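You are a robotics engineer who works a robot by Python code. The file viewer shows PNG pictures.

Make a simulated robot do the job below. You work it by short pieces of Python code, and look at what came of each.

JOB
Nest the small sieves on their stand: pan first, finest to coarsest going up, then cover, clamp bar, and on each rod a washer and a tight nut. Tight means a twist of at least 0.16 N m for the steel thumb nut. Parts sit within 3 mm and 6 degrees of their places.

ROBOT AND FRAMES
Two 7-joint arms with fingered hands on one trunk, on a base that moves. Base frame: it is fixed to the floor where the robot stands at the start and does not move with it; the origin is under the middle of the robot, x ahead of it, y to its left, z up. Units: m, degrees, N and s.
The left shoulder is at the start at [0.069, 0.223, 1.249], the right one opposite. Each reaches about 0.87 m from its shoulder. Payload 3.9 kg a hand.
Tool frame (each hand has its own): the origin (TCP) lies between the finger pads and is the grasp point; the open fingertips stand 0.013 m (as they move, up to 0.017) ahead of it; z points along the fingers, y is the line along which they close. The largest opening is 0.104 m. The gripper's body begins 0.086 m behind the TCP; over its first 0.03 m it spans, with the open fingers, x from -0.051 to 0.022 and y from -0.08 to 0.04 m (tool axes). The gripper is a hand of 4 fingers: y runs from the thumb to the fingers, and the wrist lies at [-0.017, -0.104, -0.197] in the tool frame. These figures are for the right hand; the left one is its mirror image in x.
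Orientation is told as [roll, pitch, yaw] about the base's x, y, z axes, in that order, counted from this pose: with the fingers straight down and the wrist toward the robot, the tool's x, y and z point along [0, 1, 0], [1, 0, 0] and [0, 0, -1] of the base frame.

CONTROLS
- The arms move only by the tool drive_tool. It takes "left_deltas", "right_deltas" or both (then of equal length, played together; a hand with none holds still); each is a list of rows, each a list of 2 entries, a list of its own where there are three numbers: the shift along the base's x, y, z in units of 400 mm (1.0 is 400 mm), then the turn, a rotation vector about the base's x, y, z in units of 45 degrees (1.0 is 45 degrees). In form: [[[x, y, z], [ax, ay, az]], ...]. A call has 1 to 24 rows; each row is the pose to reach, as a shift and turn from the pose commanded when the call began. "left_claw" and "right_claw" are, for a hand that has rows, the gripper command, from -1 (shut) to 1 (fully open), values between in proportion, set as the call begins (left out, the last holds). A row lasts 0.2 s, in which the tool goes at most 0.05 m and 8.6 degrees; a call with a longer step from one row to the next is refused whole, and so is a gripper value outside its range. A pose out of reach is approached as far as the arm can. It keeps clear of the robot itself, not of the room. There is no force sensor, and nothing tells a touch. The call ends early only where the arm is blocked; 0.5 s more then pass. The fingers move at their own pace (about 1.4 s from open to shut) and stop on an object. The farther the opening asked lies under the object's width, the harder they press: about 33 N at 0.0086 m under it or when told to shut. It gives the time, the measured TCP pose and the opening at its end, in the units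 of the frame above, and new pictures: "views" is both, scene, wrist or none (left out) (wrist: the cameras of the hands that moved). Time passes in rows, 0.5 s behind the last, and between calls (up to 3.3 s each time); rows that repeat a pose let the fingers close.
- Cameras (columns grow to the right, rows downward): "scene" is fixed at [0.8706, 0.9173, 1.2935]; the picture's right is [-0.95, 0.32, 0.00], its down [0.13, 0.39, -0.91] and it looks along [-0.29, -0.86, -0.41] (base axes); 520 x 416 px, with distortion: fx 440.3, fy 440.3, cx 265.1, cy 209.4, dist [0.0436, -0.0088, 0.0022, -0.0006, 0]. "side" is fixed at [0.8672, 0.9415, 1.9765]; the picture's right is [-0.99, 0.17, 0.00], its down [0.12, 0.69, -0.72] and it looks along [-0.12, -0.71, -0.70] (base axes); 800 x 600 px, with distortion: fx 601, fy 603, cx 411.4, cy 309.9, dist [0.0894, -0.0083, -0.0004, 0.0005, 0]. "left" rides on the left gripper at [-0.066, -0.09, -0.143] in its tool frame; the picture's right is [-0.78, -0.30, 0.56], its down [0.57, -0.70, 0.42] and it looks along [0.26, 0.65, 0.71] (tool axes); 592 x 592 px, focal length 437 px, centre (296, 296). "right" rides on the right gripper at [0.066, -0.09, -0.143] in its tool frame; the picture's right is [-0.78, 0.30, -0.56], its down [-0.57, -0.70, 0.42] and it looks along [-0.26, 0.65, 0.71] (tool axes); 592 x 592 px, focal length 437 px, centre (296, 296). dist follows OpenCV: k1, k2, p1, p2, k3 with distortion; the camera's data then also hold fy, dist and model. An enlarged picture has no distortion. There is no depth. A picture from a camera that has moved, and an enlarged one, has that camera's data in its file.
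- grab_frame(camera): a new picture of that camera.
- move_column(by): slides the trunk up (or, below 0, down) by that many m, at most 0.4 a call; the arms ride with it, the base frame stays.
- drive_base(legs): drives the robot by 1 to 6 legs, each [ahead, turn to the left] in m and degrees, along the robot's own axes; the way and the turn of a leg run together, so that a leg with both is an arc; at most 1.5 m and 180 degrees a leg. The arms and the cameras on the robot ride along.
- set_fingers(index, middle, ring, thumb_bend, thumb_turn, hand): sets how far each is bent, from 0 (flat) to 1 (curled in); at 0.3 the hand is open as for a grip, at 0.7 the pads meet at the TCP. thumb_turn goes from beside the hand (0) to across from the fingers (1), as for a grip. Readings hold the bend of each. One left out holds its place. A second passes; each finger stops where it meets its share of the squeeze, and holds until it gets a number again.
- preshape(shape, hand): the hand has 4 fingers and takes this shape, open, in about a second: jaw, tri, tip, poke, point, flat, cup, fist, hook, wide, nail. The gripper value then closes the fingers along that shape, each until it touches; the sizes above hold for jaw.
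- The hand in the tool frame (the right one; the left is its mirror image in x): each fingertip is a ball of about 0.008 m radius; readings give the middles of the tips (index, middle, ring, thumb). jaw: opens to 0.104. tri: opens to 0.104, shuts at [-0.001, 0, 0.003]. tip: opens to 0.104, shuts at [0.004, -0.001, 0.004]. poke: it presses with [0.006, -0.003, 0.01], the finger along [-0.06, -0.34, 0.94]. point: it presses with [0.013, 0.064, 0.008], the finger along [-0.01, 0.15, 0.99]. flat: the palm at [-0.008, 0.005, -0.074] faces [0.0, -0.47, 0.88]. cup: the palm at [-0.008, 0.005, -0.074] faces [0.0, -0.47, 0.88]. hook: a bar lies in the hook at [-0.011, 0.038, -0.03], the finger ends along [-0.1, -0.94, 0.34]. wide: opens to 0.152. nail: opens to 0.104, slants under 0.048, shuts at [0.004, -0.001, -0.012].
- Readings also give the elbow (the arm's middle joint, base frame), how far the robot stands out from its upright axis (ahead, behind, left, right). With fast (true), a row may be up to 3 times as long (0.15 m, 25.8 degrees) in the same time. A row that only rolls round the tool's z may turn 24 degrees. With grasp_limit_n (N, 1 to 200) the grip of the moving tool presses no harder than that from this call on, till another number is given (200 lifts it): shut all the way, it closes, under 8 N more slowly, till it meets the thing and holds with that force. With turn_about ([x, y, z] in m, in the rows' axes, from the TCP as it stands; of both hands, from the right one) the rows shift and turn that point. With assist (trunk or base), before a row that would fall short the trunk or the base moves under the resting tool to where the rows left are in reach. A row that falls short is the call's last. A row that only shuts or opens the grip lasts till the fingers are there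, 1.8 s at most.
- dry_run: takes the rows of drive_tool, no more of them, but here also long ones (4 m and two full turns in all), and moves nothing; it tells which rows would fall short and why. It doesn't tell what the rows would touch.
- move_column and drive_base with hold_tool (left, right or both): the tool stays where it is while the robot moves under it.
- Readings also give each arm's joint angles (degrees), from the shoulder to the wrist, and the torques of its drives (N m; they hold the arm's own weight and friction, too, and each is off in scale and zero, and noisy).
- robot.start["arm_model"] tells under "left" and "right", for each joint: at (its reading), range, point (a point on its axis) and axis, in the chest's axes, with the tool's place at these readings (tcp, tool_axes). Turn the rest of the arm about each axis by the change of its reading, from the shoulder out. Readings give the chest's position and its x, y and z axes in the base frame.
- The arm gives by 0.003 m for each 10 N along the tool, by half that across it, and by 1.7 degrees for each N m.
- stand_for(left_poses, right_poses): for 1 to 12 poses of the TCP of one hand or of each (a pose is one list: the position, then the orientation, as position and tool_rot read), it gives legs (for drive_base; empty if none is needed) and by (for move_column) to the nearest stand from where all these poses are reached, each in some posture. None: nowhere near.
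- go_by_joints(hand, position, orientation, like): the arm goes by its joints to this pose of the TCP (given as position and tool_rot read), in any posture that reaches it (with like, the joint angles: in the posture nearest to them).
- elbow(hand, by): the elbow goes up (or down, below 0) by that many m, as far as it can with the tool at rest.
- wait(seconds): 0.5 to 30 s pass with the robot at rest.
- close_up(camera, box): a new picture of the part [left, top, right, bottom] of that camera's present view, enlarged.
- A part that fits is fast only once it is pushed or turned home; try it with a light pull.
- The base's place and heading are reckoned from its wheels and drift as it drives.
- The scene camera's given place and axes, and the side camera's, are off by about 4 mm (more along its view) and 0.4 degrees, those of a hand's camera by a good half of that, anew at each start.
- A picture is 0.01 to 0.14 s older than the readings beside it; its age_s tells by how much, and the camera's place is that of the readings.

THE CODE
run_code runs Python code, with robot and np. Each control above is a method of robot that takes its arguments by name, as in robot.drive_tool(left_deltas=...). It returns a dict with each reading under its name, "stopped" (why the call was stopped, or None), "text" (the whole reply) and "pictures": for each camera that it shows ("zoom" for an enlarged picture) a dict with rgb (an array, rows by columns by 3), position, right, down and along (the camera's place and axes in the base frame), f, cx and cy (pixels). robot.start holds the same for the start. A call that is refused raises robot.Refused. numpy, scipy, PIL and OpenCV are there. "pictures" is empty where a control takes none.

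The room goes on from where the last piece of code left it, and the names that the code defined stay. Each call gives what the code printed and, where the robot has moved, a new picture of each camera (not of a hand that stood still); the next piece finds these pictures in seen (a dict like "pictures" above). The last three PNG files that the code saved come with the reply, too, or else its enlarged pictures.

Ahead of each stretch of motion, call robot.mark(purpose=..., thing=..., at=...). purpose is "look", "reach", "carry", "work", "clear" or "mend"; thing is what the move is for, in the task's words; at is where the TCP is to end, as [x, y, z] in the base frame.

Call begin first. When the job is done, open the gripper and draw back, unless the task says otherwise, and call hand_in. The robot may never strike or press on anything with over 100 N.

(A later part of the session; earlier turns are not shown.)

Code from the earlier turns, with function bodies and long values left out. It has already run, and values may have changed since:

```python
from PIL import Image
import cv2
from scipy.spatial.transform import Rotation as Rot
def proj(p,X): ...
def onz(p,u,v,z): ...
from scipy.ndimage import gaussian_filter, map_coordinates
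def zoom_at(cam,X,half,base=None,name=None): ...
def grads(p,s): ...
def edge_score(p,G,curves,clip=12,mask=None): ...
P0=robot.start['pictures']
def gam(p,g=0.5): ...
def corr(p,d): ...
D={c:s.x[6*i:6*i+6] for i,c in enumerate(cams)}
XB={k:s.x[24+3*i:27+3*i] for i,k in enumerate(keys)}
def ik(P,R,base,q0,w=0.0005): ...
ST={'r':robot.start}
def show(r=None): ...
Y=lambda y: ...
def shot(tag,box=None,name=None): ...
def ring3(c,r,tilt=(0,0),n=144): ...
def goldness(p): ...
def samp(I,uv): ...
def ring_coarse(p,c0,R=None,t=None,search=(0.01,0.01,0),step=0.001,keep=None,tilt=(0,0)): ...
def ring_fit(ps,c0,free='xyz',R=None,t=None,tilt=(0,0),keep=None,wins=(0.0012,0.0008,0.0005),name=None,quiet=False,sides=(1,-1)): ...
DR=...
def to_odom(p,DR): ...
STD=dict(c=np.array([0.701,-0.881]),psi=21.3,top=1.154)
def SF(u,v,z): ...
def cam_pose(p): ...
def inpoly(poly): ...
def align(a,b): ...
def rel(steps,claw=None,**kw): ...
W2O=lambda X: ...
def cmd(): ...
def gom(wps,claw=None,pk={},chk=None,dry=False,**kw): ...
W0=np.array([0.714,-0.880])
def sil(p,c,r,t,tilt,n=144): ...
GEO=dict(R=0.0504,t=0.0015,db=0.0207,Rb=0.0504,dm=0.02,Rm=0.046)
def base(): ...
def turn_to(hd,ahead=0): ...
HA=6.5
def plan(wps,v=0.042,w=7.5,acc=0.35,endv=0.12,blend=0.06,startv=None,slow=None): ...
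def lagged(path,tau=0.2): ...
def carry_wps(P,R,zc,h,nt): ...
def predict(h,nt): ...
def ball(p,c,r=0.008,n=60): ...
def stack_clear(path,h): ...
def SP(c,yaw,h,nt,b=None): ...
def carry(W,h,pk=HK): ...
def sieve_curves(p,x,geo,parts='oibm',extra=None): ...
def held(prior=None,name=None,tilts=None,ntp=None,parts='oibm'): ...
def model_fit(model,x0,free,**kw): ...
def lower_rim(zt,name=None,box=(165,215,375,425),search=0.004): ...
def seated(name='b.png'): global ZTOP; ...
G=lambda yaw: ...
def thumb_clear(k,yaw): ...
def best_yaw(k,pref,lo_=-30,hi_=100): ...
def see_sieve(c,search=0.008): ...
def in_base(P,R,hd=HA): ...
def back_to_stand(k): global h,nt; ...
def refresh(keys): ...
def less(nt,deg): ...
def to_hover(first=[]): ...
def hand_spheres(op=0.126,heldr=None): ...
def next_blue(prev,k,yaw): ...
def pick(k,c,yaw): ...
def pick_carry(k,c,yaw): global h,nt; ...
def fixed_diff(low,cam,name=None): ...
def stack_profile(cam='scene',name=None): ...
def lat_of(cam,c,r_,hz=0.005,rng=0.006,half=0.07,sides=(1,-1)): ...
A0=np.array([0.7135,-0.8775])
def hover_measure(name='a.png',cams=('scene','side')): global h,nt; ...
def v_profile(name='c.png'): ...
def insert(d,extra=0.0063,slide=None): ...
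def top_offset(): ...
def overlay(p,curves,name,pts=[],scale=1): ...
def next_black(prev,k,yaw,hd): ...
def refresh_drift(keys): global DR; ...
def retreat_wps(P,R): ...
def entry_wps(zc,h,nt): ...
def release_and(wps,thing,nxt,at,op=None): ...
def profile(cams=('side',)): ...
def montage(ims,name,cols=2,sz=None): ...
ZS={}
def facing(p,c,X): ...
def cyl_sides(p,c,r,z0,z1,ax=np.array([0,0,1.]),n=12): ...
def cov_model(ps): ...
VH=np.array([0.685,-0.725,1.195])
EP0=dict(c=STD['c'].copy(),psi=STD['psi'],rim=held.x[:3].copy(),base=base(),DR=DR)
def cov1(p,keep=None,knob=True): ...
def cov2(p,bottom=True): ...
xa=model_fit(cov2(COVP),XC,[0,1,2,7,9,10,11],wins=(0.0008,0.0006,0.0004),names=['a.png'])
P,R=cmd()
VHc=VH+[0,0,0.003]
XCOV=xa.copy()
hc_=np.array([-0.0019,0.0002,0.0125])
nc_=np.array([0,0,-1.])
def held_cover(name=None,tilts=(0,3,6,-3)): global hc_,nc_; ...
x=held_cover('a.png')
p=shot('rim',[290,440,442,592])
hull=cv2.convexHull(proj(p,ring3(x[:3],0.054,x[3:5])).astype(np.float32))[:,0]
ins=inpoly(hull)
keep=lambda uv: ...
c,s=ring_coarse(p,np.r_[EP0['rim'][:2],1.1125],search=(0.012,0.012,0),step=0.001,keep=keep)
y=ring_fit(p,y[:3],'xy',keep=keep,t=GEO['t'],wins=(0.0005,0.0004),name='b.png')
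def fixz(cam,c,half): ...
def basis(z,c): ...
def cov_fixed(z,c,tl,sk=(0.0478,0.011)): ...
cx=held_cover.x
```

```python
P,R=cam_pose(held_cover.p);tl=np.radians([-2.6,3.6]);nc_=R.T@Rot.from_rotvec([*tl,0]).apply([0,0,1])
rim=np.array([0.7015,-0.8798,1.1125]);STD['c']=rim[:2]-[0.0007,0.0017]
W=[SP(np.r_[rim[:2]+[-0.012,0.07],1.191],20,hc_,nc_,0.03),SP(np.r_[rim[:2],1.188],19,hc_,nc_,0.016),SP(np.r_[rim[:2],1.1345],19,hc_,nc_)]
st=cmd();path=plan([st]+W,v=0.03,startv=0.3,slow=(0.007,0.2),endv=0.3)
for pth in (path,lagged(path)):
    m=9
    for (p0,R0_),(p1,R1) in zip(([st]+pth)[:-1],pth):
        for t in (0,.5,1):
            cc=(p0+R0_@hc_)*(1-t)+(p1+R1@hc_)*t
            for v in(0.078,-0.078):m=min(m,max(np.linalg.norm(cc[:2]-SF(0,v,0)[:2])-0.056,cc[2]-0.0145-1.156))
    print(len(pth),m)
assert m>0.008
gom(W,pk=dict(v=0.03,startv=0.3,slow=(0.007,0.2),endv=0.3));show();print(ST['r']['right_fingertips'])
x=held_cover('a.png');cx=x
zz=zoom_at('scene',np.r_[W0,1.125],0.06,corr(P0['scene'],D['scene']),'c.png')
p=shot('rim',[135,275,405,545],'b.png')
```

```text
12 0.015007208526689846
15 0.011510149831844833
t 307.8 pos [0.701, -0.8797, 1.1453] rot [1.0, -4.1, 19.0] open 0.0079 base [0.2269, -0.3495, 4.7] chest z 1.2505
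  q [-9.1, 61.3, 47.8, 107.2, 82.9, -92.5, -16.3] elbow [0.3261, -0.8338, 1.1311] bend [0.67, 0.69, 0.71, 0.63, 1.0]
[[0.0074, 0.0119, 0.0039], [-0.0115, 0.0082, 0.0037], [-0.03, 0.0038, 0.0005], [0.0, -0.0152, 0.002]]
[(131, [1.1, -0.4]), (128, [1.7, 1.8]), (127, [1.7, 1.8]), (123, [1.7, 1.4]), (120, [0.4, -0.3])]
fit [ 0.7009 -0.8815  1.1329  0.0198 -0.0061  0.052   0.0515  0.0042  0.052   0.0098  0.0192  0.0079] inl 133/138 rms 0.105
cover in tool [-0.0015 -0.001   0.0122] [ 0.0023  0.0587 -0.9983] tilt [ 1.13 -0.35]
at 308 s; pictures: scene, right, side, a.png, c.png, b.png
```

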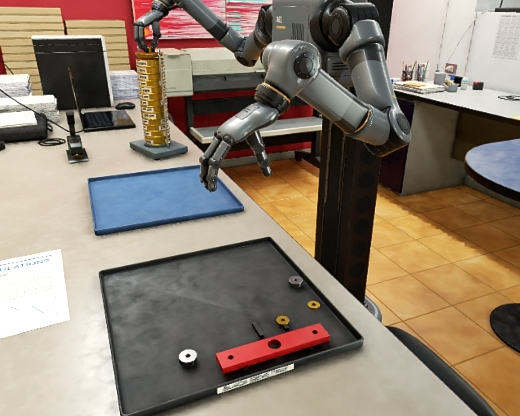

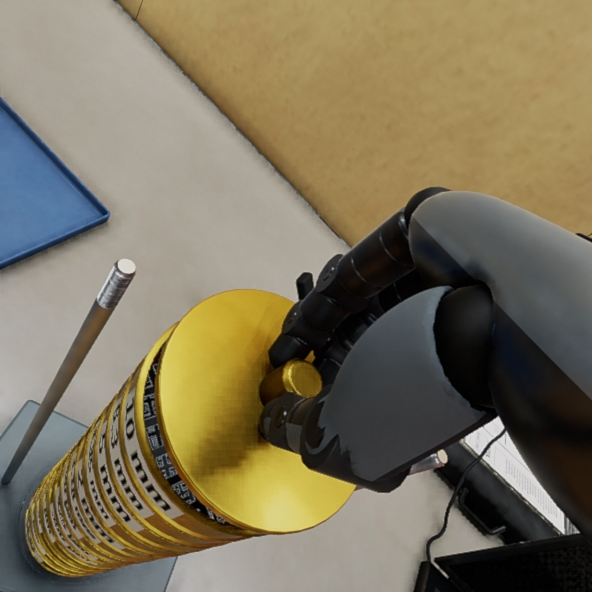

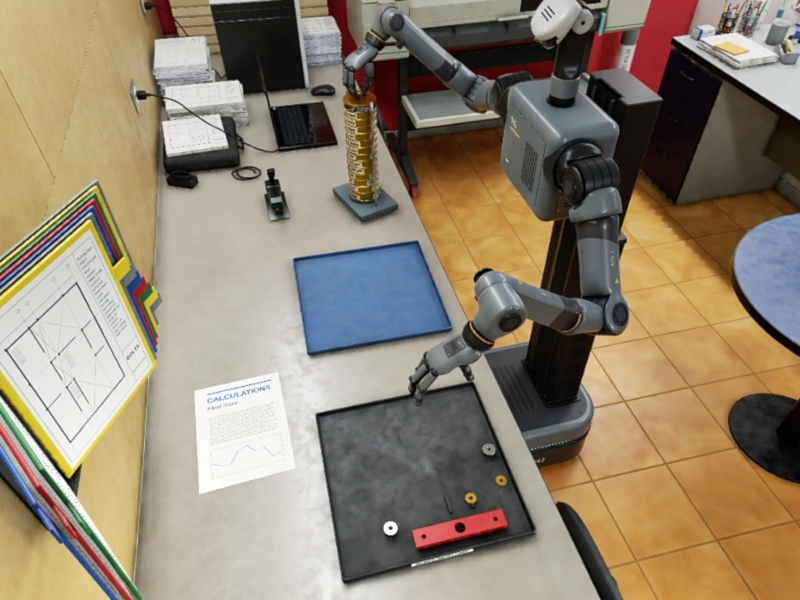

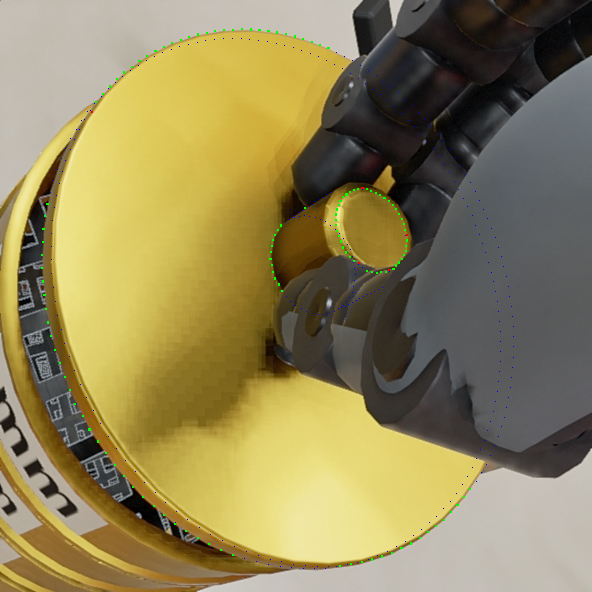

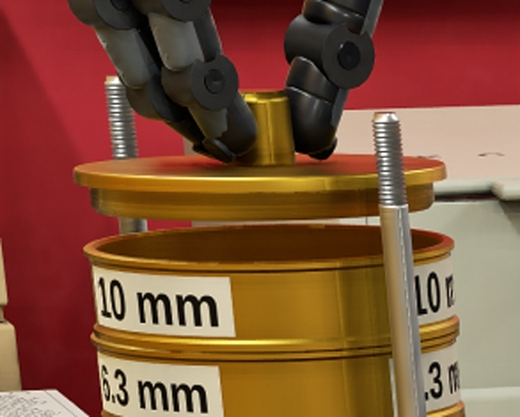

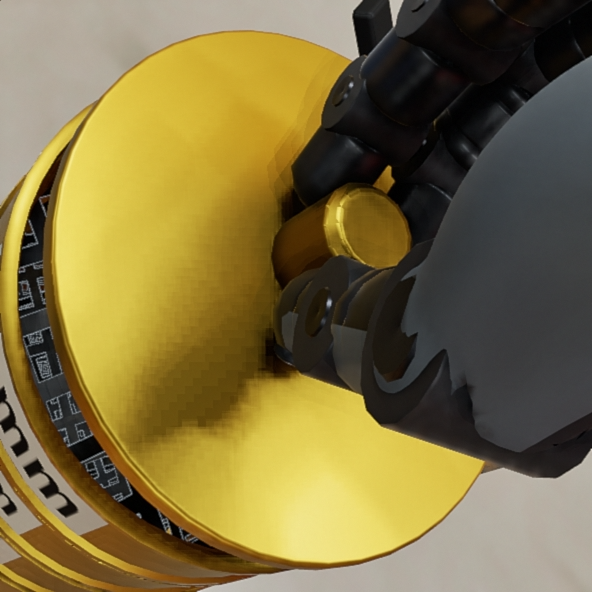

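```python
ph=shot('covrim',[115,275,405,565]);cx=held_cover.x.copy()
FZ={cam:fixz(cam,cx[:3]-[0,0,0.012],0.055) for cam in('scene','side')}
gms={cam:gaussian_filter(goldness(FZ[cam]).astype(float),1.0) for cam in FZ}
mh=cov2(ph)
def joint(x,cams=('scene','side'),hand=True):
    c=x[:3];tl=x[3:5];low=x[5:8];M=[];ax=Rot.from_rotvec([tl[0],tl[1],0]).apply([0,0,1]);t=GEO['t']
    if hand:
        M+=mh(np.r_[x[:5],XCOV[5:]])
        Xo,Xm,N=sil(ph,low,GEO['R'],t,(0,0),180);f=facing(ph,low,Xm)
        M.append((ph,Xo,lambda uv,X,k=f>0.45:k,True));M.append((ph,Xm-N*t,lambda uv,X,k=f>0.55:k,True))
    for i,cam in enumerate(('scene','side')):
        if cam not in cams:continue
        z=FZ[cam];e1,e2,v=basis(z,cx[:3]);o=e1*x[8+2*i]+e2*x[9+2*i];cc=c+o;ll=low+o
        X=ring3(cc,0.0518,tl);f=facing(z,cc,X);a=np.abs((X-cc)@e1)
        M.append((z,X,lambda uv,X,k=(f<0)&(a>0.03):k,True));M.append((z,X,lambda uv,X,k=(f>0):k,True))
        X=ring3(cc-ax*0.0112,0.0480,tl);M.append((z,X,lambda uv,X,k=(f>0.0):k,True))
        if cam=='scene':
            for X in cyl_sides(z,cc,0.0482,-0.0055,-0.009,ax,n=8):M.append((z,X,None,False))
        for X in cyl_sides(z,cc,0.052,-0.001,-0.003,ax,n=8):M.append((z,X,None,False))
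        Xo,Xm,N=sil(z,ll,GEO['R'],t,(0,0),240);f=facing(z,ll,Xm);a=np.abs((Xm-ll)@e1)
        M.append((z,Xo,lambda uv,X,k=(f<0.3)&((f>-0.3)|(cam=='scene')):k,True));M.append((z,Xm-N*t,lambda uv,X,k=f>0.25:k,True))
        Xo,Xm,N=sil(z,ll-[0,0,GEO['db']],GEO['Rb'],t,(0,0),240);M.append((z,Xo,lambda uv,X,k=(f>-0.1)&(f<0.35):k,True))
    return M
x0=np.r_[cx[:5],rim,0,0,0,0]
for i,cam in enumerate(('scene','side')):
    z=FZ[cam];Gd=grads(z,1.5);e1,e2,v=basis(z,cx[:3]);cur=[q[1] for q in joint(x0,(cam,),False)][1:3]
    s,a,b=max((edge_score(z,Gd,[X+e1*a+e2*b for X in cur],clip=6),a,b) for a in np.arange(-0.016,0.0,0.001) for b in np.arange(-0.004,0.012,0.0007));x0[8+2*i:10+2*i]=a,b
print(x0)
x0[5:7]+=[-0.0025,0.0012]
xj=model_fit(joint,x0,list(range(12)),wins=(0.0018,0.0012,0.0008,0.0006),fs=0.13,names=['a.png','b.png','c.png'])
print('rim - cover',xj[5:8]-xj[:3],'tilt',np.degrees(xj[3:5]))
```

```text
[ 0.701  -0.8815  1.1329  0.0198 -0.0061  0.7015 -0.8798  1.1125 -0.006   0.0044 -0.006   0.003 ]
fit [ 0.701  -0.8814  1.1329  0.019  -0.0049  0.7005 -0.8796  1.111  -0.0057  0.0043 -0.0057  0.0032] inl 861/1058 rms 0.121
rim - cover [-0.0005  0.0018 -0.0219] tilt [ 1.0859 -0.2817]
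at 308 s; pictures: a.png, b.png, c.png
```

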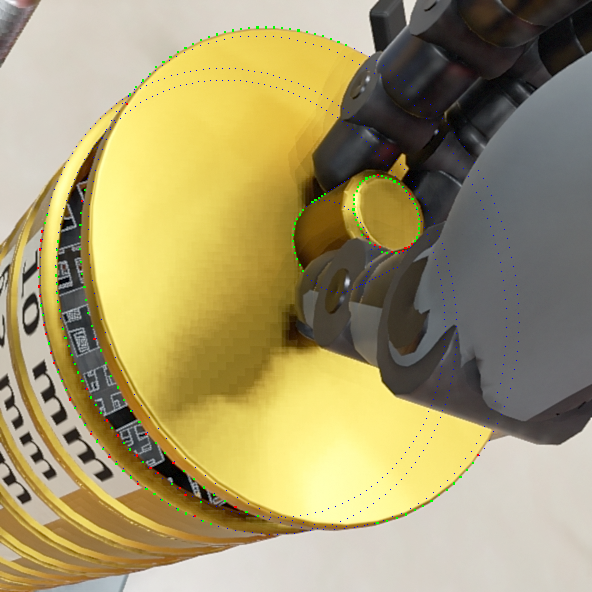

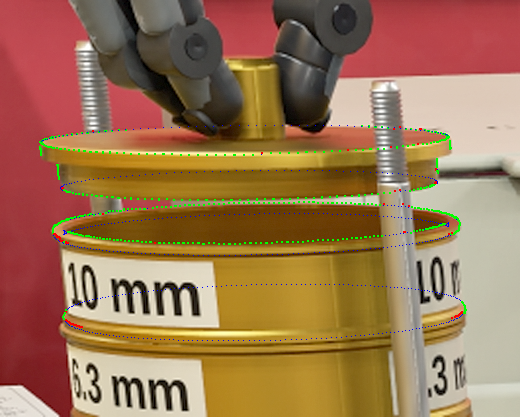

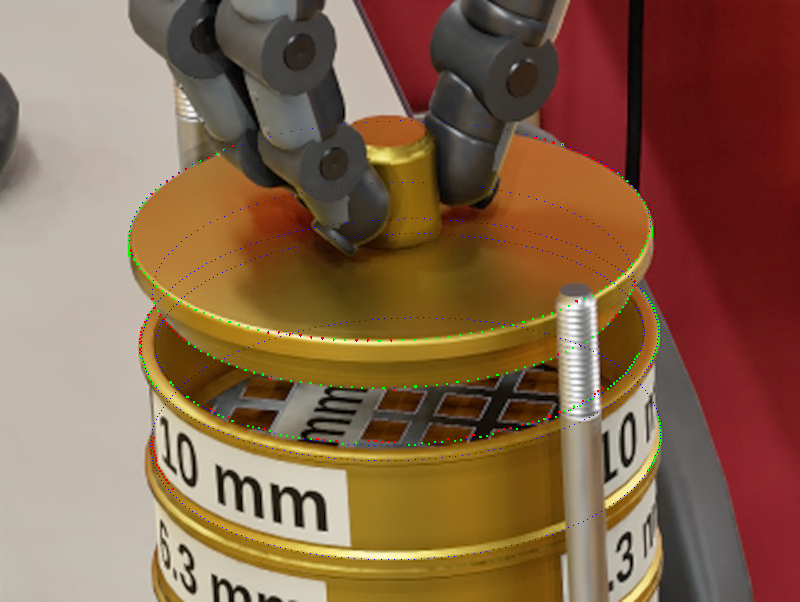

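```python
dxy=np.array([-0.0005,0.0016]);dz=-0.0180
r=rel([(*(dxy*a),dz*b) for a,b in [(0.6,0.04),(1,0.15),(1,0.33),(1,0.54),(1,0.75),(1,0.92),(1,1)]]);show()
x=held_cover('a.png',tilts=(0,2,-2));print(r['right_joint torques'])
zz=zoom_at('scene',np.r_[W0,1.12],0.05,corr(P0['scene'],D['scene']),'c.png')
zz=zoom_at('side',np.r_[W0,1.12],0.06,corr(P0['side'],D['side']),'b.png')
```

```text
t 309.6 pos [0.7004, -0.88, 1.1294] rot [1.0, -4.1, 19.0] open 0.0079 base [0.2269, -0.3495, 4.7] chest z 1.2506
  q [-10.0, 59.6, 46.9, 107.8, 81.7, -91.1, -17.2] elbow [0.3241, -0.8263, 1.1237] bend [0.67, 0.69, 0.71, 0.63, 1.0]
[(132, [0.5, 1.7]), (130, [0.6, 1.7]), (123, [-0.3, 0.4]), (123, [-0.3, 0.5]), (122, [-0.6, 0.4])]
fit [ 0.7019 -0.8822  1.1164  0.009   0.03    0.052   0.0515  0.0042  0.052   0.0098  0.0192  0.0079] inl 131/140 rms 0.081
cover in tool [-0.0023  0.      0.0127] [-0.0007  0.0941 -0.9956] tilt [0.51 1.72]
[5.75, 15.89, 7.64, 3.62, -0.53, 0.78, 0.02]
at 310 s; pictures: scene, right, side, a.png, c.png, b.png
```

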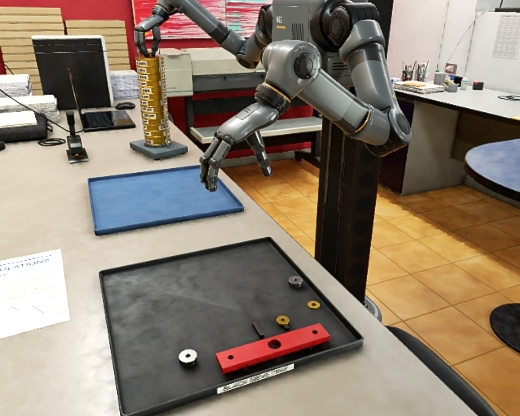

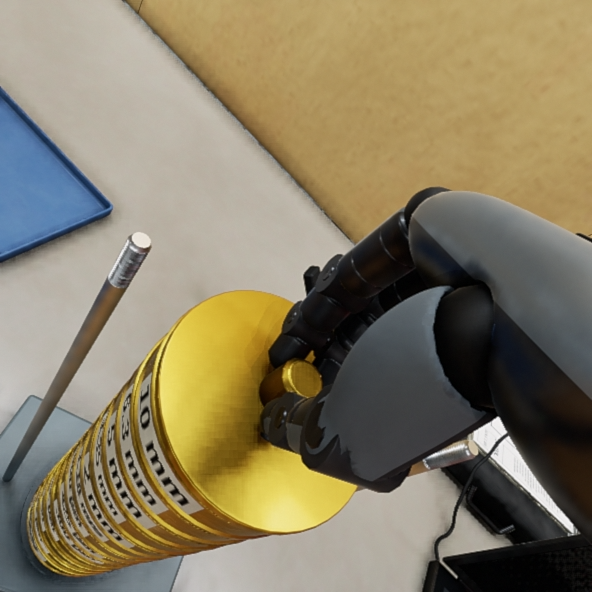

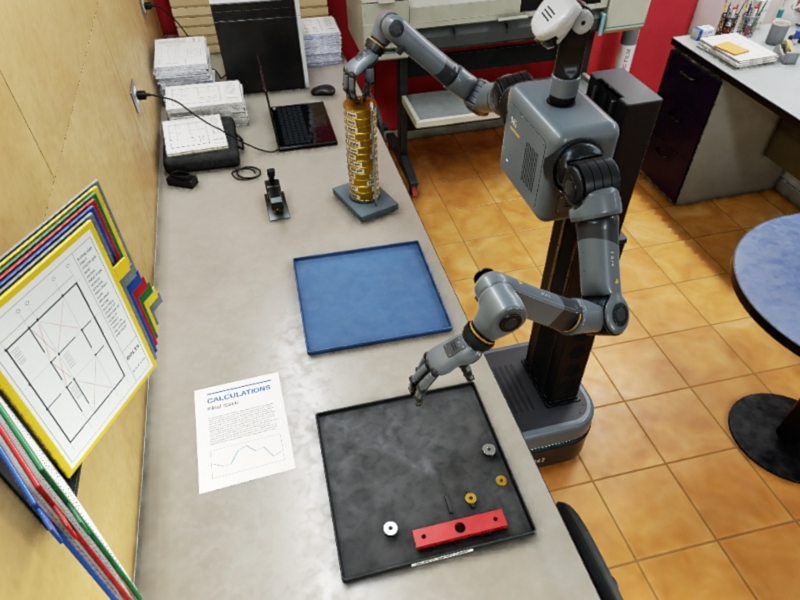

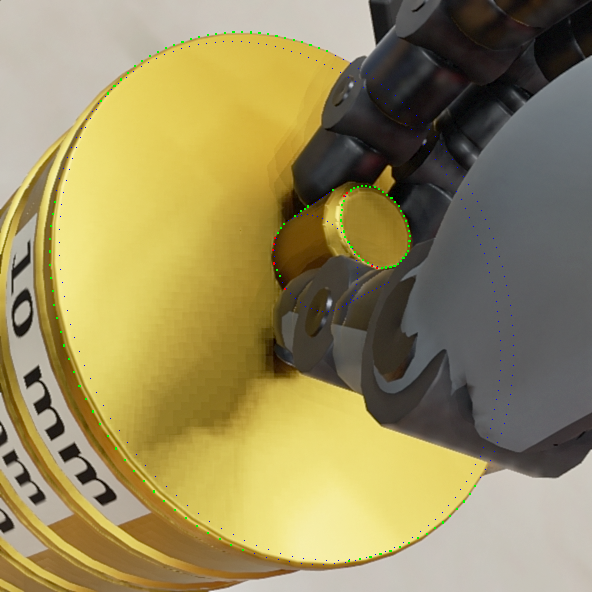

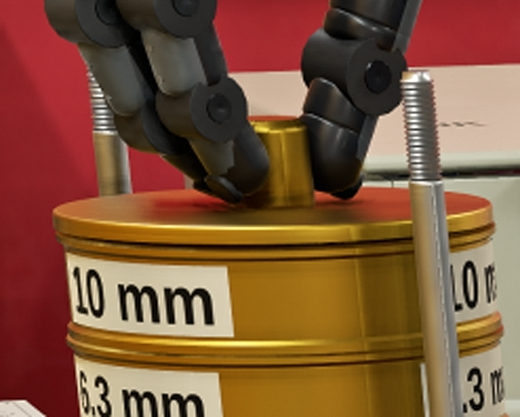

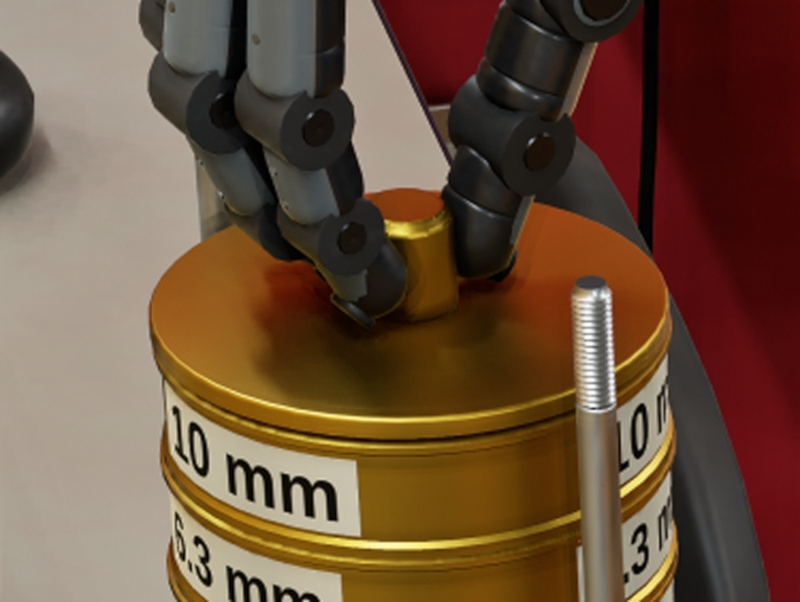

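```python
RA=shot('rodnear',[90,215,190,315],'a.png');RB=shot('rodfar',[395,400,495,500],'b.png')
SZ={cam:fixz(cam,np.r_[STD['c'],1.135],0.045 if cam=='scene' else 0.07) for cam in('scene','side')}
Image.fromarray(SZ['side']['rgb']).save('c.png');COVSEAT=held_cover.p
print(RA['f'],RA['position'])
```

```text
2588.7 [ 0.5851 -0.8528  1.267 ]
at 310 s; pictures: a.png, b.png, c.png
```

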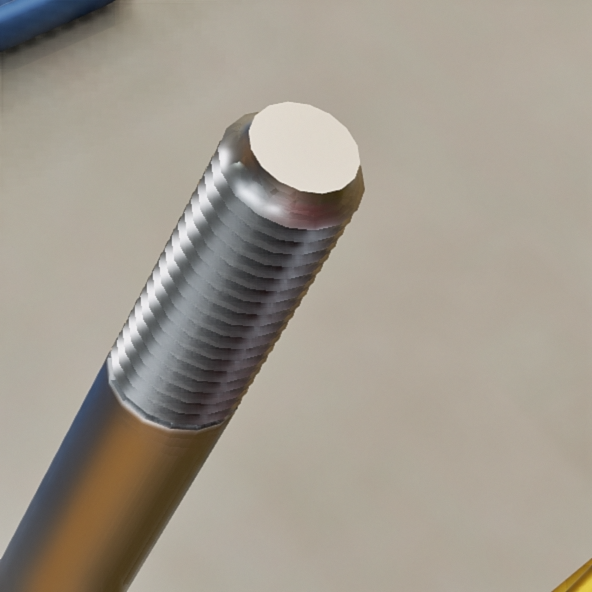

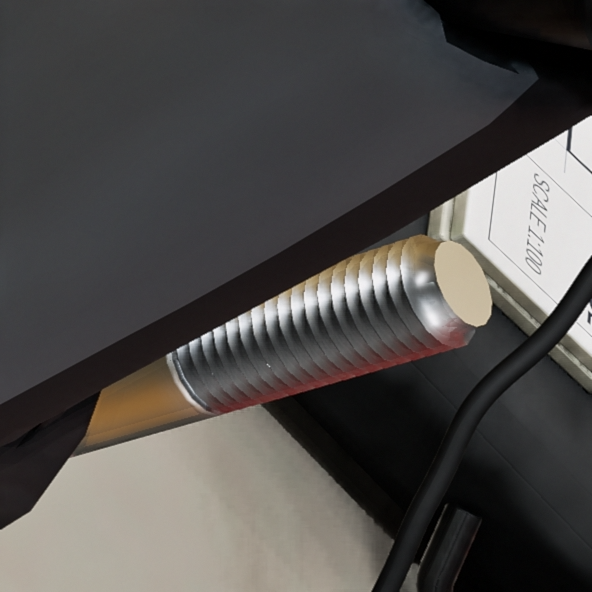

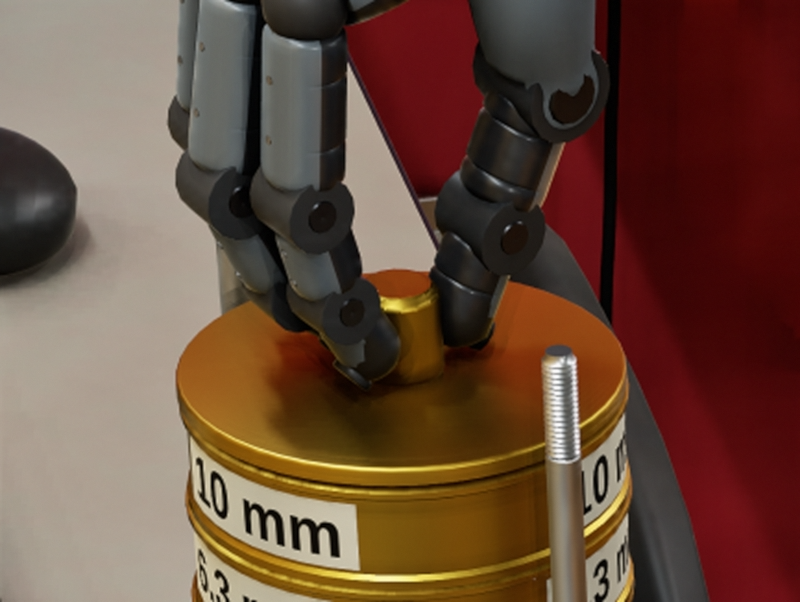

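```python
def rod_model(p,sides=True,zr=(-0.018,-0.004)):
    def m(x):
        M=[(p,ring3(x[:3],x[3],n=40),None,True)]
        if sides:
            for X in cyl_sides(p,x[:3],x[4],*zr,n=16):M.append((p,X,None,False))
        return M
    return m
for z in (1.152,1.154,1.156):
    a=onz(RA,304.5,147.5,z);b=onz(RB,463,283,z);dv=a-b
    print(z,a,b,np.linalg.norm(dv),(a+b)/2,np.degrees(np.arctan2(-dv[0],dv[1])))
xa_=model_fit(rod_model(RA),np.r_[onz(RA,304.5,147.5,1.154),0.003,0.0039],[0,1,3,4],wins=(0.0005,0.0003),names=['a.png'])
xb_=model_fit(rod_model(RB),np.r_[onz(RB,463,283,1.154),0.003,0.0039],[0,1,3,4],wins=(0.0005,0.0003),names=['b.png'])
xc_=model_fit(cov2(COVSEAT),np.r_[held_cover.x[:3],0,0,XCOV[5:]],[0,1,2],wins=(0.0008,0.0004))
# thread end
for p,xx,uv in((RA,xa_,(180,431)),(RB,xb_,(176,385))):
    w=(p['position']-xx[:3])[:2];w/=np.linalg.norm(w);zs=np.arange(1.12,1.155,0.0001);X=np.c_[np.tile(xx[:2]+w*0.004,(len(zs),1)),zs]
    print('thread end z',zs[np.argmin(np.linalg.norm(proj(p,X)-uv,axis=1))])
    I=samp(p['rgb'].astype(float).mean(2),proj(p,np.c_[np.tile(xx[:2]+w*0.004,(400,1)),np.linspace(1.136,1.151,400)]));I=I-gaussian_filter(I,20);fr=np.arange(0.0008,0.003,0.00001)
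    print('pitch',fr[np.argmax([abs(np.sum(I*np.exp(2j*np.pi*np.linspace(0,0.015,400)/q))) for q in fr])])
```

```text
1.152 [ 0.6737 -0.8076  1.152 ] [ 0.7333 -0.9544  1.152 ] 0.15848797722451982 [ 0.7035 -0.881   1.152 ] 22.119575230373055
1.154 [ 0.6721 -0.8084  1.154 ] [ 0.7308 -0.9526  1.154 ] 0.15573166457713694 [ 0.7014 -0.8805  1.154 ] 22.119575230373016
1.156 [ 0.6706 -0.8091  1.156 ] [ 0.7282 -0.9509  1.156 ] 0.15297535192975403 [ 0.6994 -0.88    1.156 ] 22.119575230373073
fit [ 0.6722 -0.8084  1.154   0.003   0.0039] inl 72/72 rms 0.058
fit [ 0.7308 -0.9526  1.154   0.003   0.0039] inl 63/65 rms 0.037
fit [ 0.7025 -0.8824  1.1162  0.      0.      0.052   0.0515  0.0042  0.052   0.0098  0.0192  0.0079] inl 124/139 rms 0.118
thread end z 1.130799999999999
pitch 0.0012500000000000011
thread end z 1.129799999999999
pitch 0.0012500000000000011
at 310 s; pictures: a.png, b.png
```

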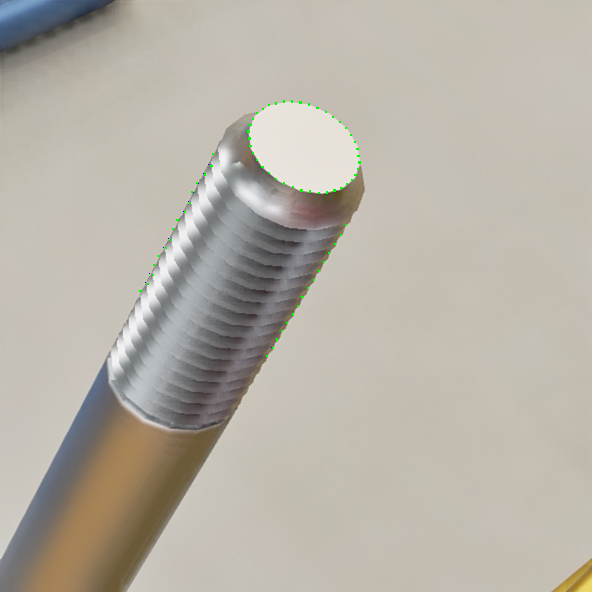

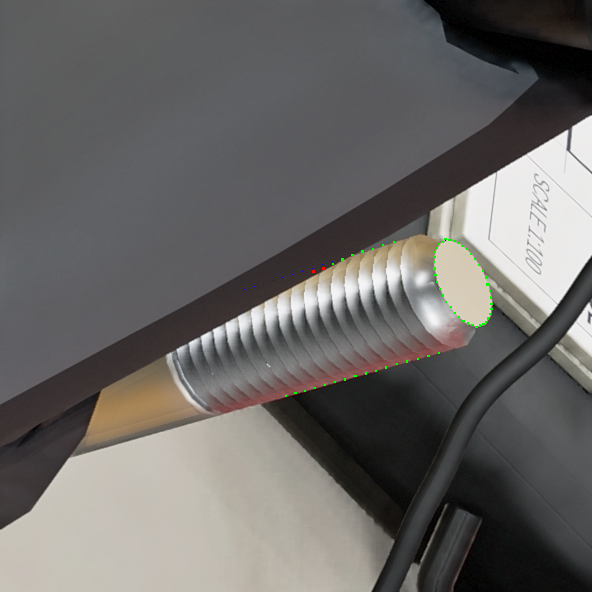

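```python
RODS=dict(near=xa_[:3].copy(),far=xb_[:3].copy());STD['c']=(xa_[:2]+xb_[:2])/2;STD['psi']=22.1;STD['top']=1.154
EP1=dict(c=STD['c'].copy(),psi=22.1,base=base())
U=SF(1,0,0)-SF(0,0,0);V=SF(0,1,0)-SF(0,0,0)
profile();v_profile('c.png')
print('cover e1',lat_of('side',np.r_[A0,1.1155],0.052,0.001),lat_of('scene',np.r_[A0,1.1155],0.052,0.001),[lat_of('scene',np.r_[A0,z],0.0509) for z in (1.0775,1.1015)])
# cover's outline against the wall of the sieve below, in the hand camera
p=shot('cv',[115,275,405,565]);gm=gaussian_filter(goldness(p).astype(float),0.7)
for zc,r_,hz in((1.1150,0.052,0.001),(1.1005,0.0502,0.004),(1.0765,0.0502,0.004)):
    res=[]
    for sg in(0,1):
        gs=np.arange(0.006,-0.006,-0.0001)*(1 if sg==0 else -1)
        for sd_ in(0,1):
            pass
        c0=SF(0,0,zc);cs=cyl_sides(p,c0,r_,-hz,hz);k=int(np.argmax([(X.mean(0)-c0)@V for X in cs]));k=k if sg==0 else 1-k
        m=np.array([samp(gm,proj(p,cyl_sides(p,c0+V*a,r_,-hz,hz)[k])).max() for a in gs]);res.append(gs[np.argmax(m>0.5)]*1000)
    print(zc,np.round(res,1),np.mean(res).round(1))
```

```text
side near rod [ 0.6  0.  -0.4] far [0.4] -3.8 ring 0.7 levels [-0.6  0.   0.3  1.2  1.2  0.7  0.2  0.1 -1.1 -1.2 -1.3 -1.5 -1.7]
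rod [-1.2561  0.6498] levels v (mm, + toward the near rod) [ 0.1  0.  -0.3 -0.9 -1.3 -1.4 -1.  -0.6 -0.7 -0.7  0.1  0.8  0.1]
cover e1 -1.5999999999999885 -1.5999999999999885 [np.float64(-1.5999999999999885), np.float64(-1.8999999999999895)]
1.115 [-0.4 -3.6] -2.0
1.1005 [ 1.6 -6. ] -2.2
1.0765 [ 1.9 -5. ] -1.6
at 310 s; pictures: c.png
```

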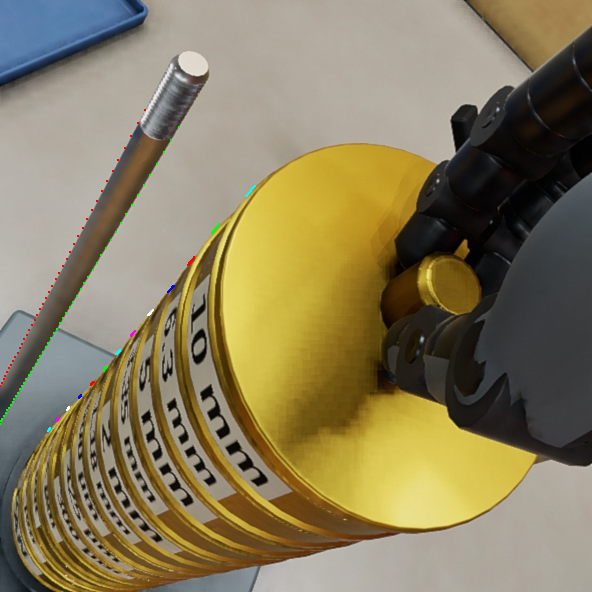

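```python
r=rel([(0.0008,0.0006,0.0004),(0.0016,0.0012,0.0005)]);show()
def cover_offset():
    RA=shot('rodnear',[90,215,190,315]);RB=shot('rodfar',[395,400,495,500]);out=[]
    for p,k in((RA,'near'),(RB,'far')):
        Gd=grads(p,1.5);c0=RODS[k];s,a,b=max((edge_score(p,Gd,[ring3(c0+[a,b,0],0.003,n=40)]+cyl_sides(p,c0+[a,b,0],0.0039,-0.018,-0.004)),a,b) for a in np.arange(-0.003,0.0031,0.0003) for b in np.arange(-0.003,0.0031,0.0003))
        out.append(model_fit(rod_model(p),np.r_[c0+[a,b,0],0.003,0.0039],[0,1],wins=(0.0005,0.0003))[:3])
    mid=(out[0]+out[1])/2;x=held_cover(tilts=(0,2,-2));w=(mid-RA['position'])[:2];w/=np.linalg.norm(w);t=np.array([-w[1],w[0]])
    lat=(x[:2]-mid[:2])@t*1000;e=0.5*(lat_of('side',np.r_[A0,1.1155],0.052,0.001)+lat_of('scene',np.r_[A0,1.1155],0.052,0.001))-0.08
    dd=np.linalg.solve(np.array([t,[0.993,-0.116]]),[lat,e]);print('lat',lat,'e1',e,'offset',dd,np.linalg.norm(dd));return out
o=cover_offset();profile();v_profile(None);
```

```text
t 310.2 pos [0.701, -0.8773, 1.1306] rot [1.0, -4.0, 19.0] open 0.0078 base [0.2269, -0.3495, 4.7] chest z 1.2505
  q [-9.9, 59.6, 46.7, 108.1, 81.7, -91.1, -16.8] elbow [0.3241, -0.8263, 1.1237] bend [0.67, 0.69, 0.71, 0.63, 1.0]
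fit [ 0.6724 -0.8065  1.154   0.003   0.0039] inl 72/72 rms 0.067
fit [ 0.7311 -0.9504  1.154   0.003   0.0039] inl 72/72 rms 0.033
[(127, [0.7, 1.6]), (126, [1.2, 1.6]), (125, [0.6, 2.1]), (123, [0.8, 1.7]), (122, [0.8, 1.6])]
fit [ 0.7032 -0.8789  1.1165  0.0136  0.0287  0.052   0.0515  0.0042  0.052   0.0098  0.0192  0.0079] inl 130/137 rms 0.098
cover in tool [-0.0022 -0.0001  0.0127] [-0.0047  0.0907 -0.9959] tilt [0.78 1.64]
lat -0.1327684564380824 e1 -1.379999999999988 offset [-1.3659  0.2037] 1.3810385951775723
side near rod [ 0.6  0.  -0.3] far [0.4] -3.0 ring 0.7 levels [-0.5  0.   0.3  1.2  1.2  0.7  0.2  0.2 -1.1 -1.2 -1.3 -1.4 -1.6]
rod [0.4356 0.6552] levels v (mm, + toward the near rod) [ 0.   0.2 -0.3 -0.7 -1.2 -1.3 -0.9 -0.5 -0.4 -0.4  0.4  1.1  0.4]
at 310 s; pictures: scene, side, 1067_zoom.png, 1068_zoom.png, 1069_zoom.png
```

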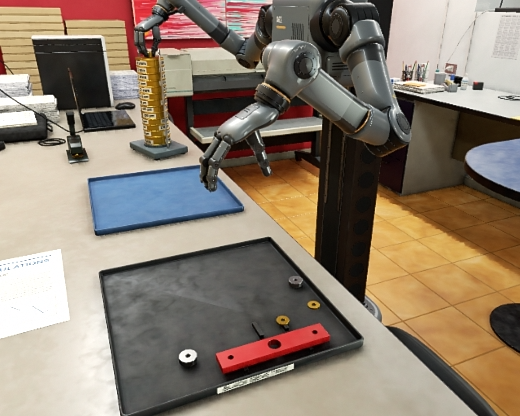

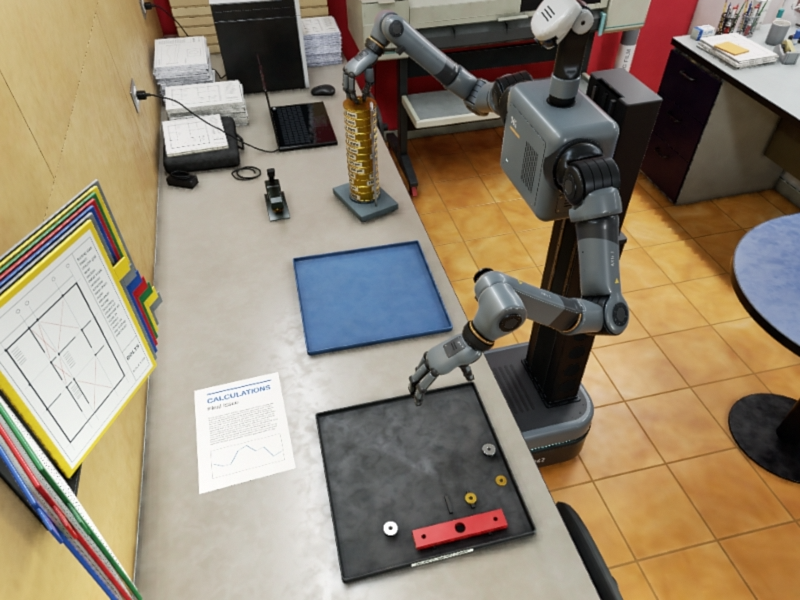

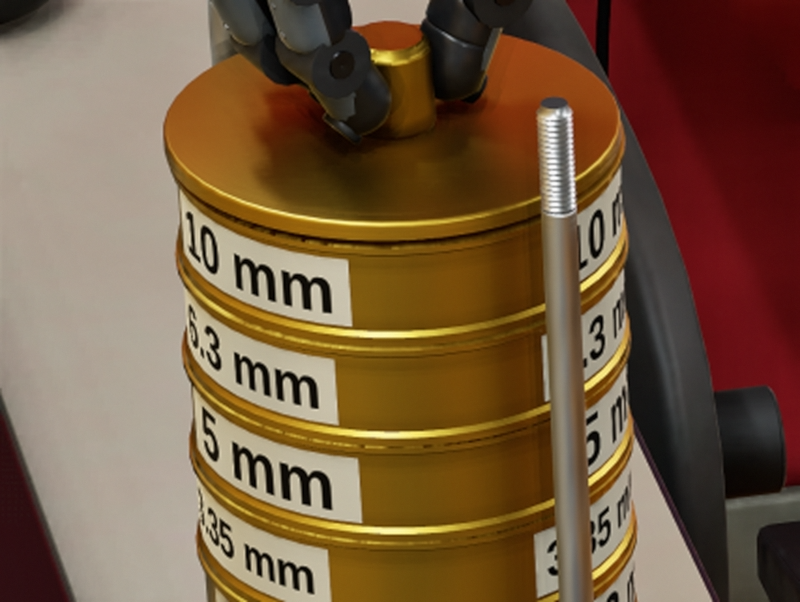

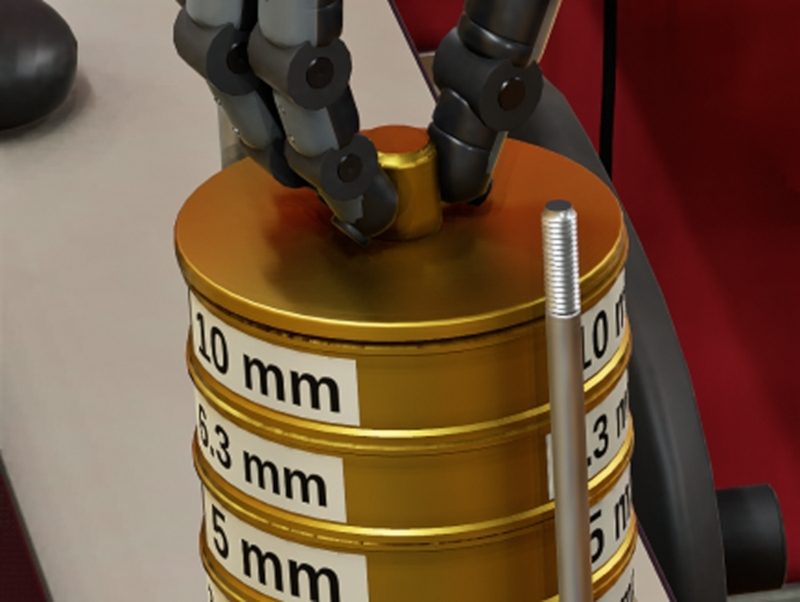

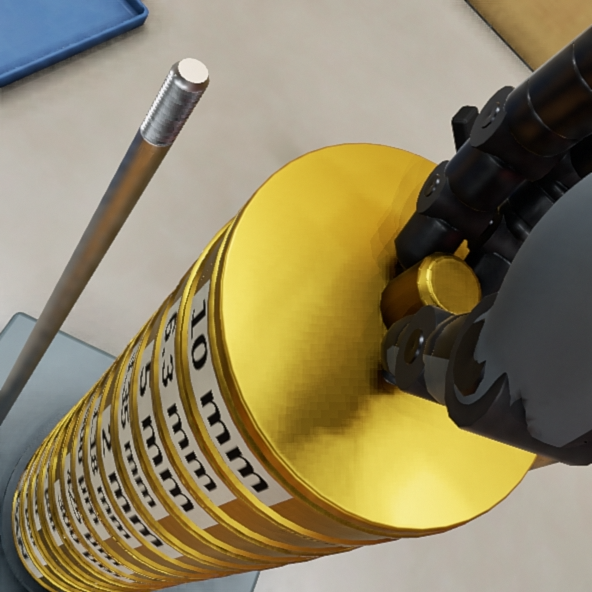

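```python
RODS=dict(near=(o[0]+xa_[:3])/2,far=(o[1]+xb_[:3])/2);STD['c']=(RODS['near'][:2]+RODS['far'][:2])/2;EP1['c']=STD['c'].copy()
def seg(a,b,n=30,m=0.04): return np.array([a+(b-a)*t for t in np.linspace(m,1-m,n)])
def barR(x): return Rot.from_rotvec([x[4],x[5],0]).as_matrix()@Rot.from_euler('z',x[3]).as_matrix()
def bar_curves(p,x,holes=(0,1,2)):
    # x: centre of top(3), yaw of long axis, tilt(2), half length, half width, thickness, hole spacing/2, r end, r centre
    R=barR(x);c=x[:3];L,Wd,T=x[6:9];cn=[c+R@np.array([a*L,b*Wd,0]) for a,b in((1,1),(-1,1),(-1,-1),(1,-1))];M=[];ax=R[:,2]
    for i in range(4):
        a,b=cn[i],cn[(i+1)%4];M.append((seg(a,b,60 if i%2==0 else 16),False,'top'));n=np.cross(b-a,ax);n=n*np.sign(n@(a-c))
        if n@(p['position']-a)/np.linalg.norm(n)>0.02:M.append((seg(a-ax*T,b-ax*T,60 if i%2==0 else 16),False,'bot'))
    for i in holes:
        s,r_=((x[9],x[10]),(-x[9],x[10]),(0,x[11]))[i];M.append((ring3(c+R[:,0]*s,r_,x[4:6],n=40),True,'hole%d'%i))
    return M
def bar_model(ps):
    return lambda x:[(p,X,None,cl) for p in ps for X,cl,k in bar_curves(p,x)]
ps=[gam(ZS['hc',c],0.7) for c in('scene','side')]
XBAR=model_fit(bar_model(ps),np.r_[XB['hc'],np.radians(4.2),0,0,0.095,0.019,0.012,0.078,0.005,0.012],[0,1,2,3,6,7,8,9,10,11],wins=(0.003,0.0015,0.001,0.0007),fs=0.15,names=['a.png','b.png'])
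print(np.degrees(XBAR[3]))
sdz=ZS['hc','side'];Image.fromarray(gam(sdz,0.5)['rgb']).save('c.png')
```

```text
Traceback (most recent call last):
  File "code116", line 16, in <module>
    XBAR=model_fit(bar_model(ps),np.r_[XB['hc'],np.radians(4.2),0,0,0.095,0.019,0.012,0.078,0.005,0.012],[0,1,2,3,6,7,8,9,10,11],wins=(0.003,0.0015,0.001,0.0007),fs=0.15,names=['a.png','b.png'])
  File "code65", line 30, in model_fit
    with contextlib.redirect_stdout(buf):x=_mf(model,x0,free,**kw)
                                           ~~~^^^^^^^^^^^^^^^^^^^^
  File "code25", line 34, in model_fit
    s=least_squares(res,x[free],loss='cauchy',f_scale=fs,x_scale=1e-3);x[free]=s.x
  File "code25", line 31, in res
    o=[np.sum((e[:,1:3]-proj(m[0],m[1][e[:,0].astype(int)]))*e[:,3:5],1)/e[:,5]*1e3 for m,e in zip(model(y),E) if len(e)]
                                  ~~~~^^^^^^^^^^^^^^^^^^^^
IndexError: index 16 is out of bounds for axis 0 with size 16
at 310 s; pictures: none, as the robot has not moved
```

```python
def bar_curves(p,x,holes=(0,1,2),xr=None):
    def cns(x):
        R=barR(x);return R,[x[:3]+R@np.array([a*x[6],b*x[7],0]) for a,b in((1,1),(-1,1),(-1,-1),(1,-1))]
    R,cn=cns(x);xr=x if xr is None else xr;Rr,cr=cns(xr);M=[];ax=R[:,2];T=x[8]
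    for i in range(4):
        a,b=cn[i],cn[(i+1)%4];M.append((seg(a,b,60 if i%2==0 else 16),False,'top%d'%i));n=np.cross(cr[(i+1)%4]-cr[i],Rr[:,2]);n=n*np.sign(n@(cr[i]-xr[:3]))/np.linalg.norm(n)
        w=p['position']-(cr[i]+cr[(i+1)%4])/2
        if n@w/np.linalg.norm(w)>0.12:M.append((seg(a-ax*T,b-ax*T,60 if i%2==0 else 16),False,'bot%d'%i))
    for i in holes:
        s,r_=((x[9],x[10]),(-x[9],x[10]),(0,x[11]))[i];M.append((ring3(x[:3]+R[:,0]*s,r_,x[4:6],n=40),True,'hole%d'%i))
    return M
def bar_model(ps,xr):
    return lambda x:[(p,X,None,cl) for p in ps for X,cl,k in bar_curves(p,x,xr=xr)]
x0=np.r_[XB['hc'],np.radians(4.2),0,0,0.095,0.019,0.012,0.078,0.005,0.012]
XBAR=model_fit(bar_model(ps,x0),x0,[0,1,2,3,6,7,8,9,10,11],wins=(0.003,0.0015,0.001,0.0007),fs=0.15,names=['a.png','b.png'])
print(np.degrees(XBAR[3]))
sdz=ZS['hc','side'];Image.fromarray(gam(sdz,0.5)['rgb']).save('c.png')
```

```text
fit [0.6636 0.3709 0.7773 0.0755 0.     0.     0.0945 0.018  0.0115 0.0779 0.0048 0.0114] inl 613/615 rms 0.051
4.323810299927504
at 310 s; pictures: a.png, b.png, c.png
```

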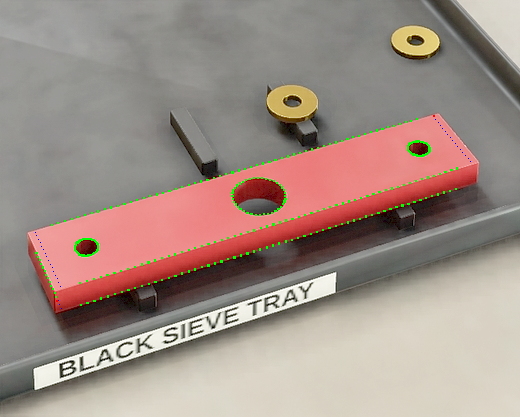

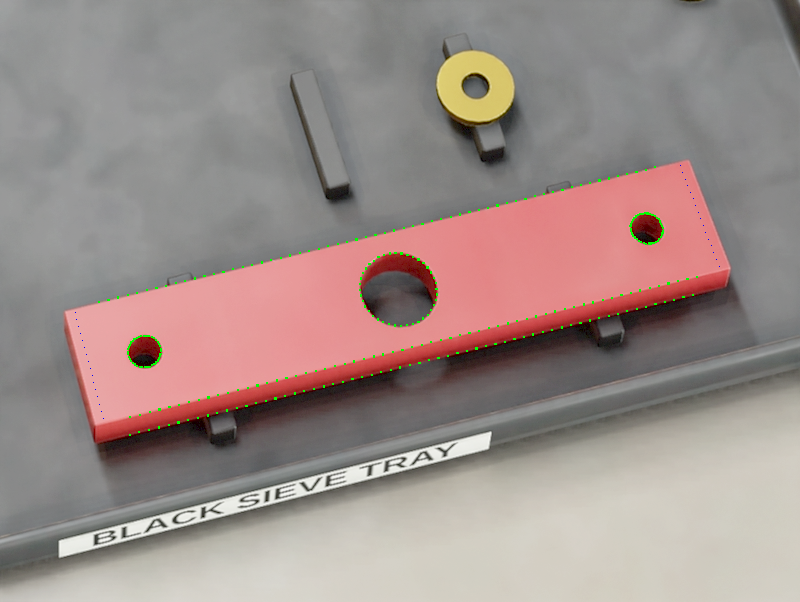

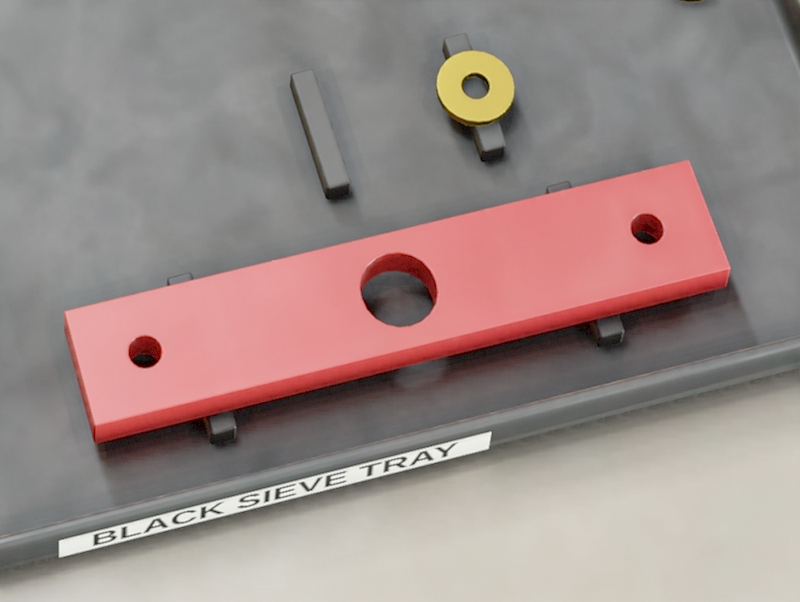

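```python
x0=XBAR.copy();x0[6]=0.098;XBAR=model_fit(bar_model(ps,x0),x0,[0,1,2,3,6,7,8,9,10,11],wins=(0.001,0.0007),fs=0.15)
Rb=barR(XBAR)
for nm,uv,z in (('rim top',(400,441),0.767),('rest end',(337,186),0.765),('rest other',(303,71),0.765),('w1 rest end',(491,149),0.765),('w1 rest other',(456,35),0.765),('w1',(476,86),0.768)):
    X=onz(sdz,*uv,z);print(nm,X,(Rb.T@(X-XBAR[:3])).round(4))
XB['bar']=XBAR[:3].copy()
r=ST['r'];print({k:v for k,v in r.items() if 'stand' in k or 'out' in k})
g=W2O(XB['bar'])+[-0.003,-0.007,0.0];print(g)
for hd,fw in((72,0.14),(78,0.13),(84,0.13)):
    b=[0.23+fw*np.cos(np.radians(hd)),-0.35+fw*np.sin(np.radians(hd)),hd,1.25]
    for dz in(0,0.05):
        q,e,el=ik(g+[0,0,dz],Y(93),b,np.array([22,33,-49,101,11,-64,50.]));print(hd,fw,q.round(),round(e,4),el.round(3))
```

```text
fit [0.6636 0.3709 0.7774 0.0755 0.     0.     0.0978 0.018  0.0115 0.0778 0.0048 0.0114] inl 680/680 rms 0.053
rim top [0.672  0.4114 0.767 ] [ 0.0115  0.0397 -0.0104]
rest end [0.6724 0.3296 0.765 ] [ 0.0057 -0.0418 -0.0124]
rest other [0.6744 0.2904 0.765 ] [ 0.0047 -0.0812 -0.0124]
w1 rest end [0.6232 0.3259 0.765 ] [-0.0437 -0.0419 -0.0124]
w1 rest other [0.6246 0.2865 0.765 ] [-0.0453 -0.0812 -0.0124]
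w1 [0.6232 0.3062 0.768 ] [-0.0451 -0.0616 -0.0094]
{"right joints allow a turn about the tool's z of": [140.0, -90.0], 'stands out': [0.562, 0.242, 0.538, 0.655]}
[0.6748 0.3646 0.7774]
72 0.14 [ 35.  35. -47.  69.  42. -40.  15.] 0.0 [ 0.688 -0.078  1.064]
72 0.14 [ 35.  39. -43.  78.  42. -47.  16.] 0.0 [ 0.703 -0.086  1.073]
78 0.13 [ 30.  43. -43.  73.  44. -38.  15.] 0.0 [ 0.687 -0.076  1.071]
78 0.13 [ 29.  46. -39.  81.  45. -45.  16.] 0.0 [ 0.701 -0.085  1.081]
84 0.13 [ 22.  52. -40.  78.  47. -36.  18.] 0.0 [ 0.691 -0.073  1.083]
84 0.13 [ 21.  55. -34.  86.  47. -43.  18.] 0.0 [ 0.703 -0.083  1.094]
at 310 s; pictures: none, as the robot has not moved
```

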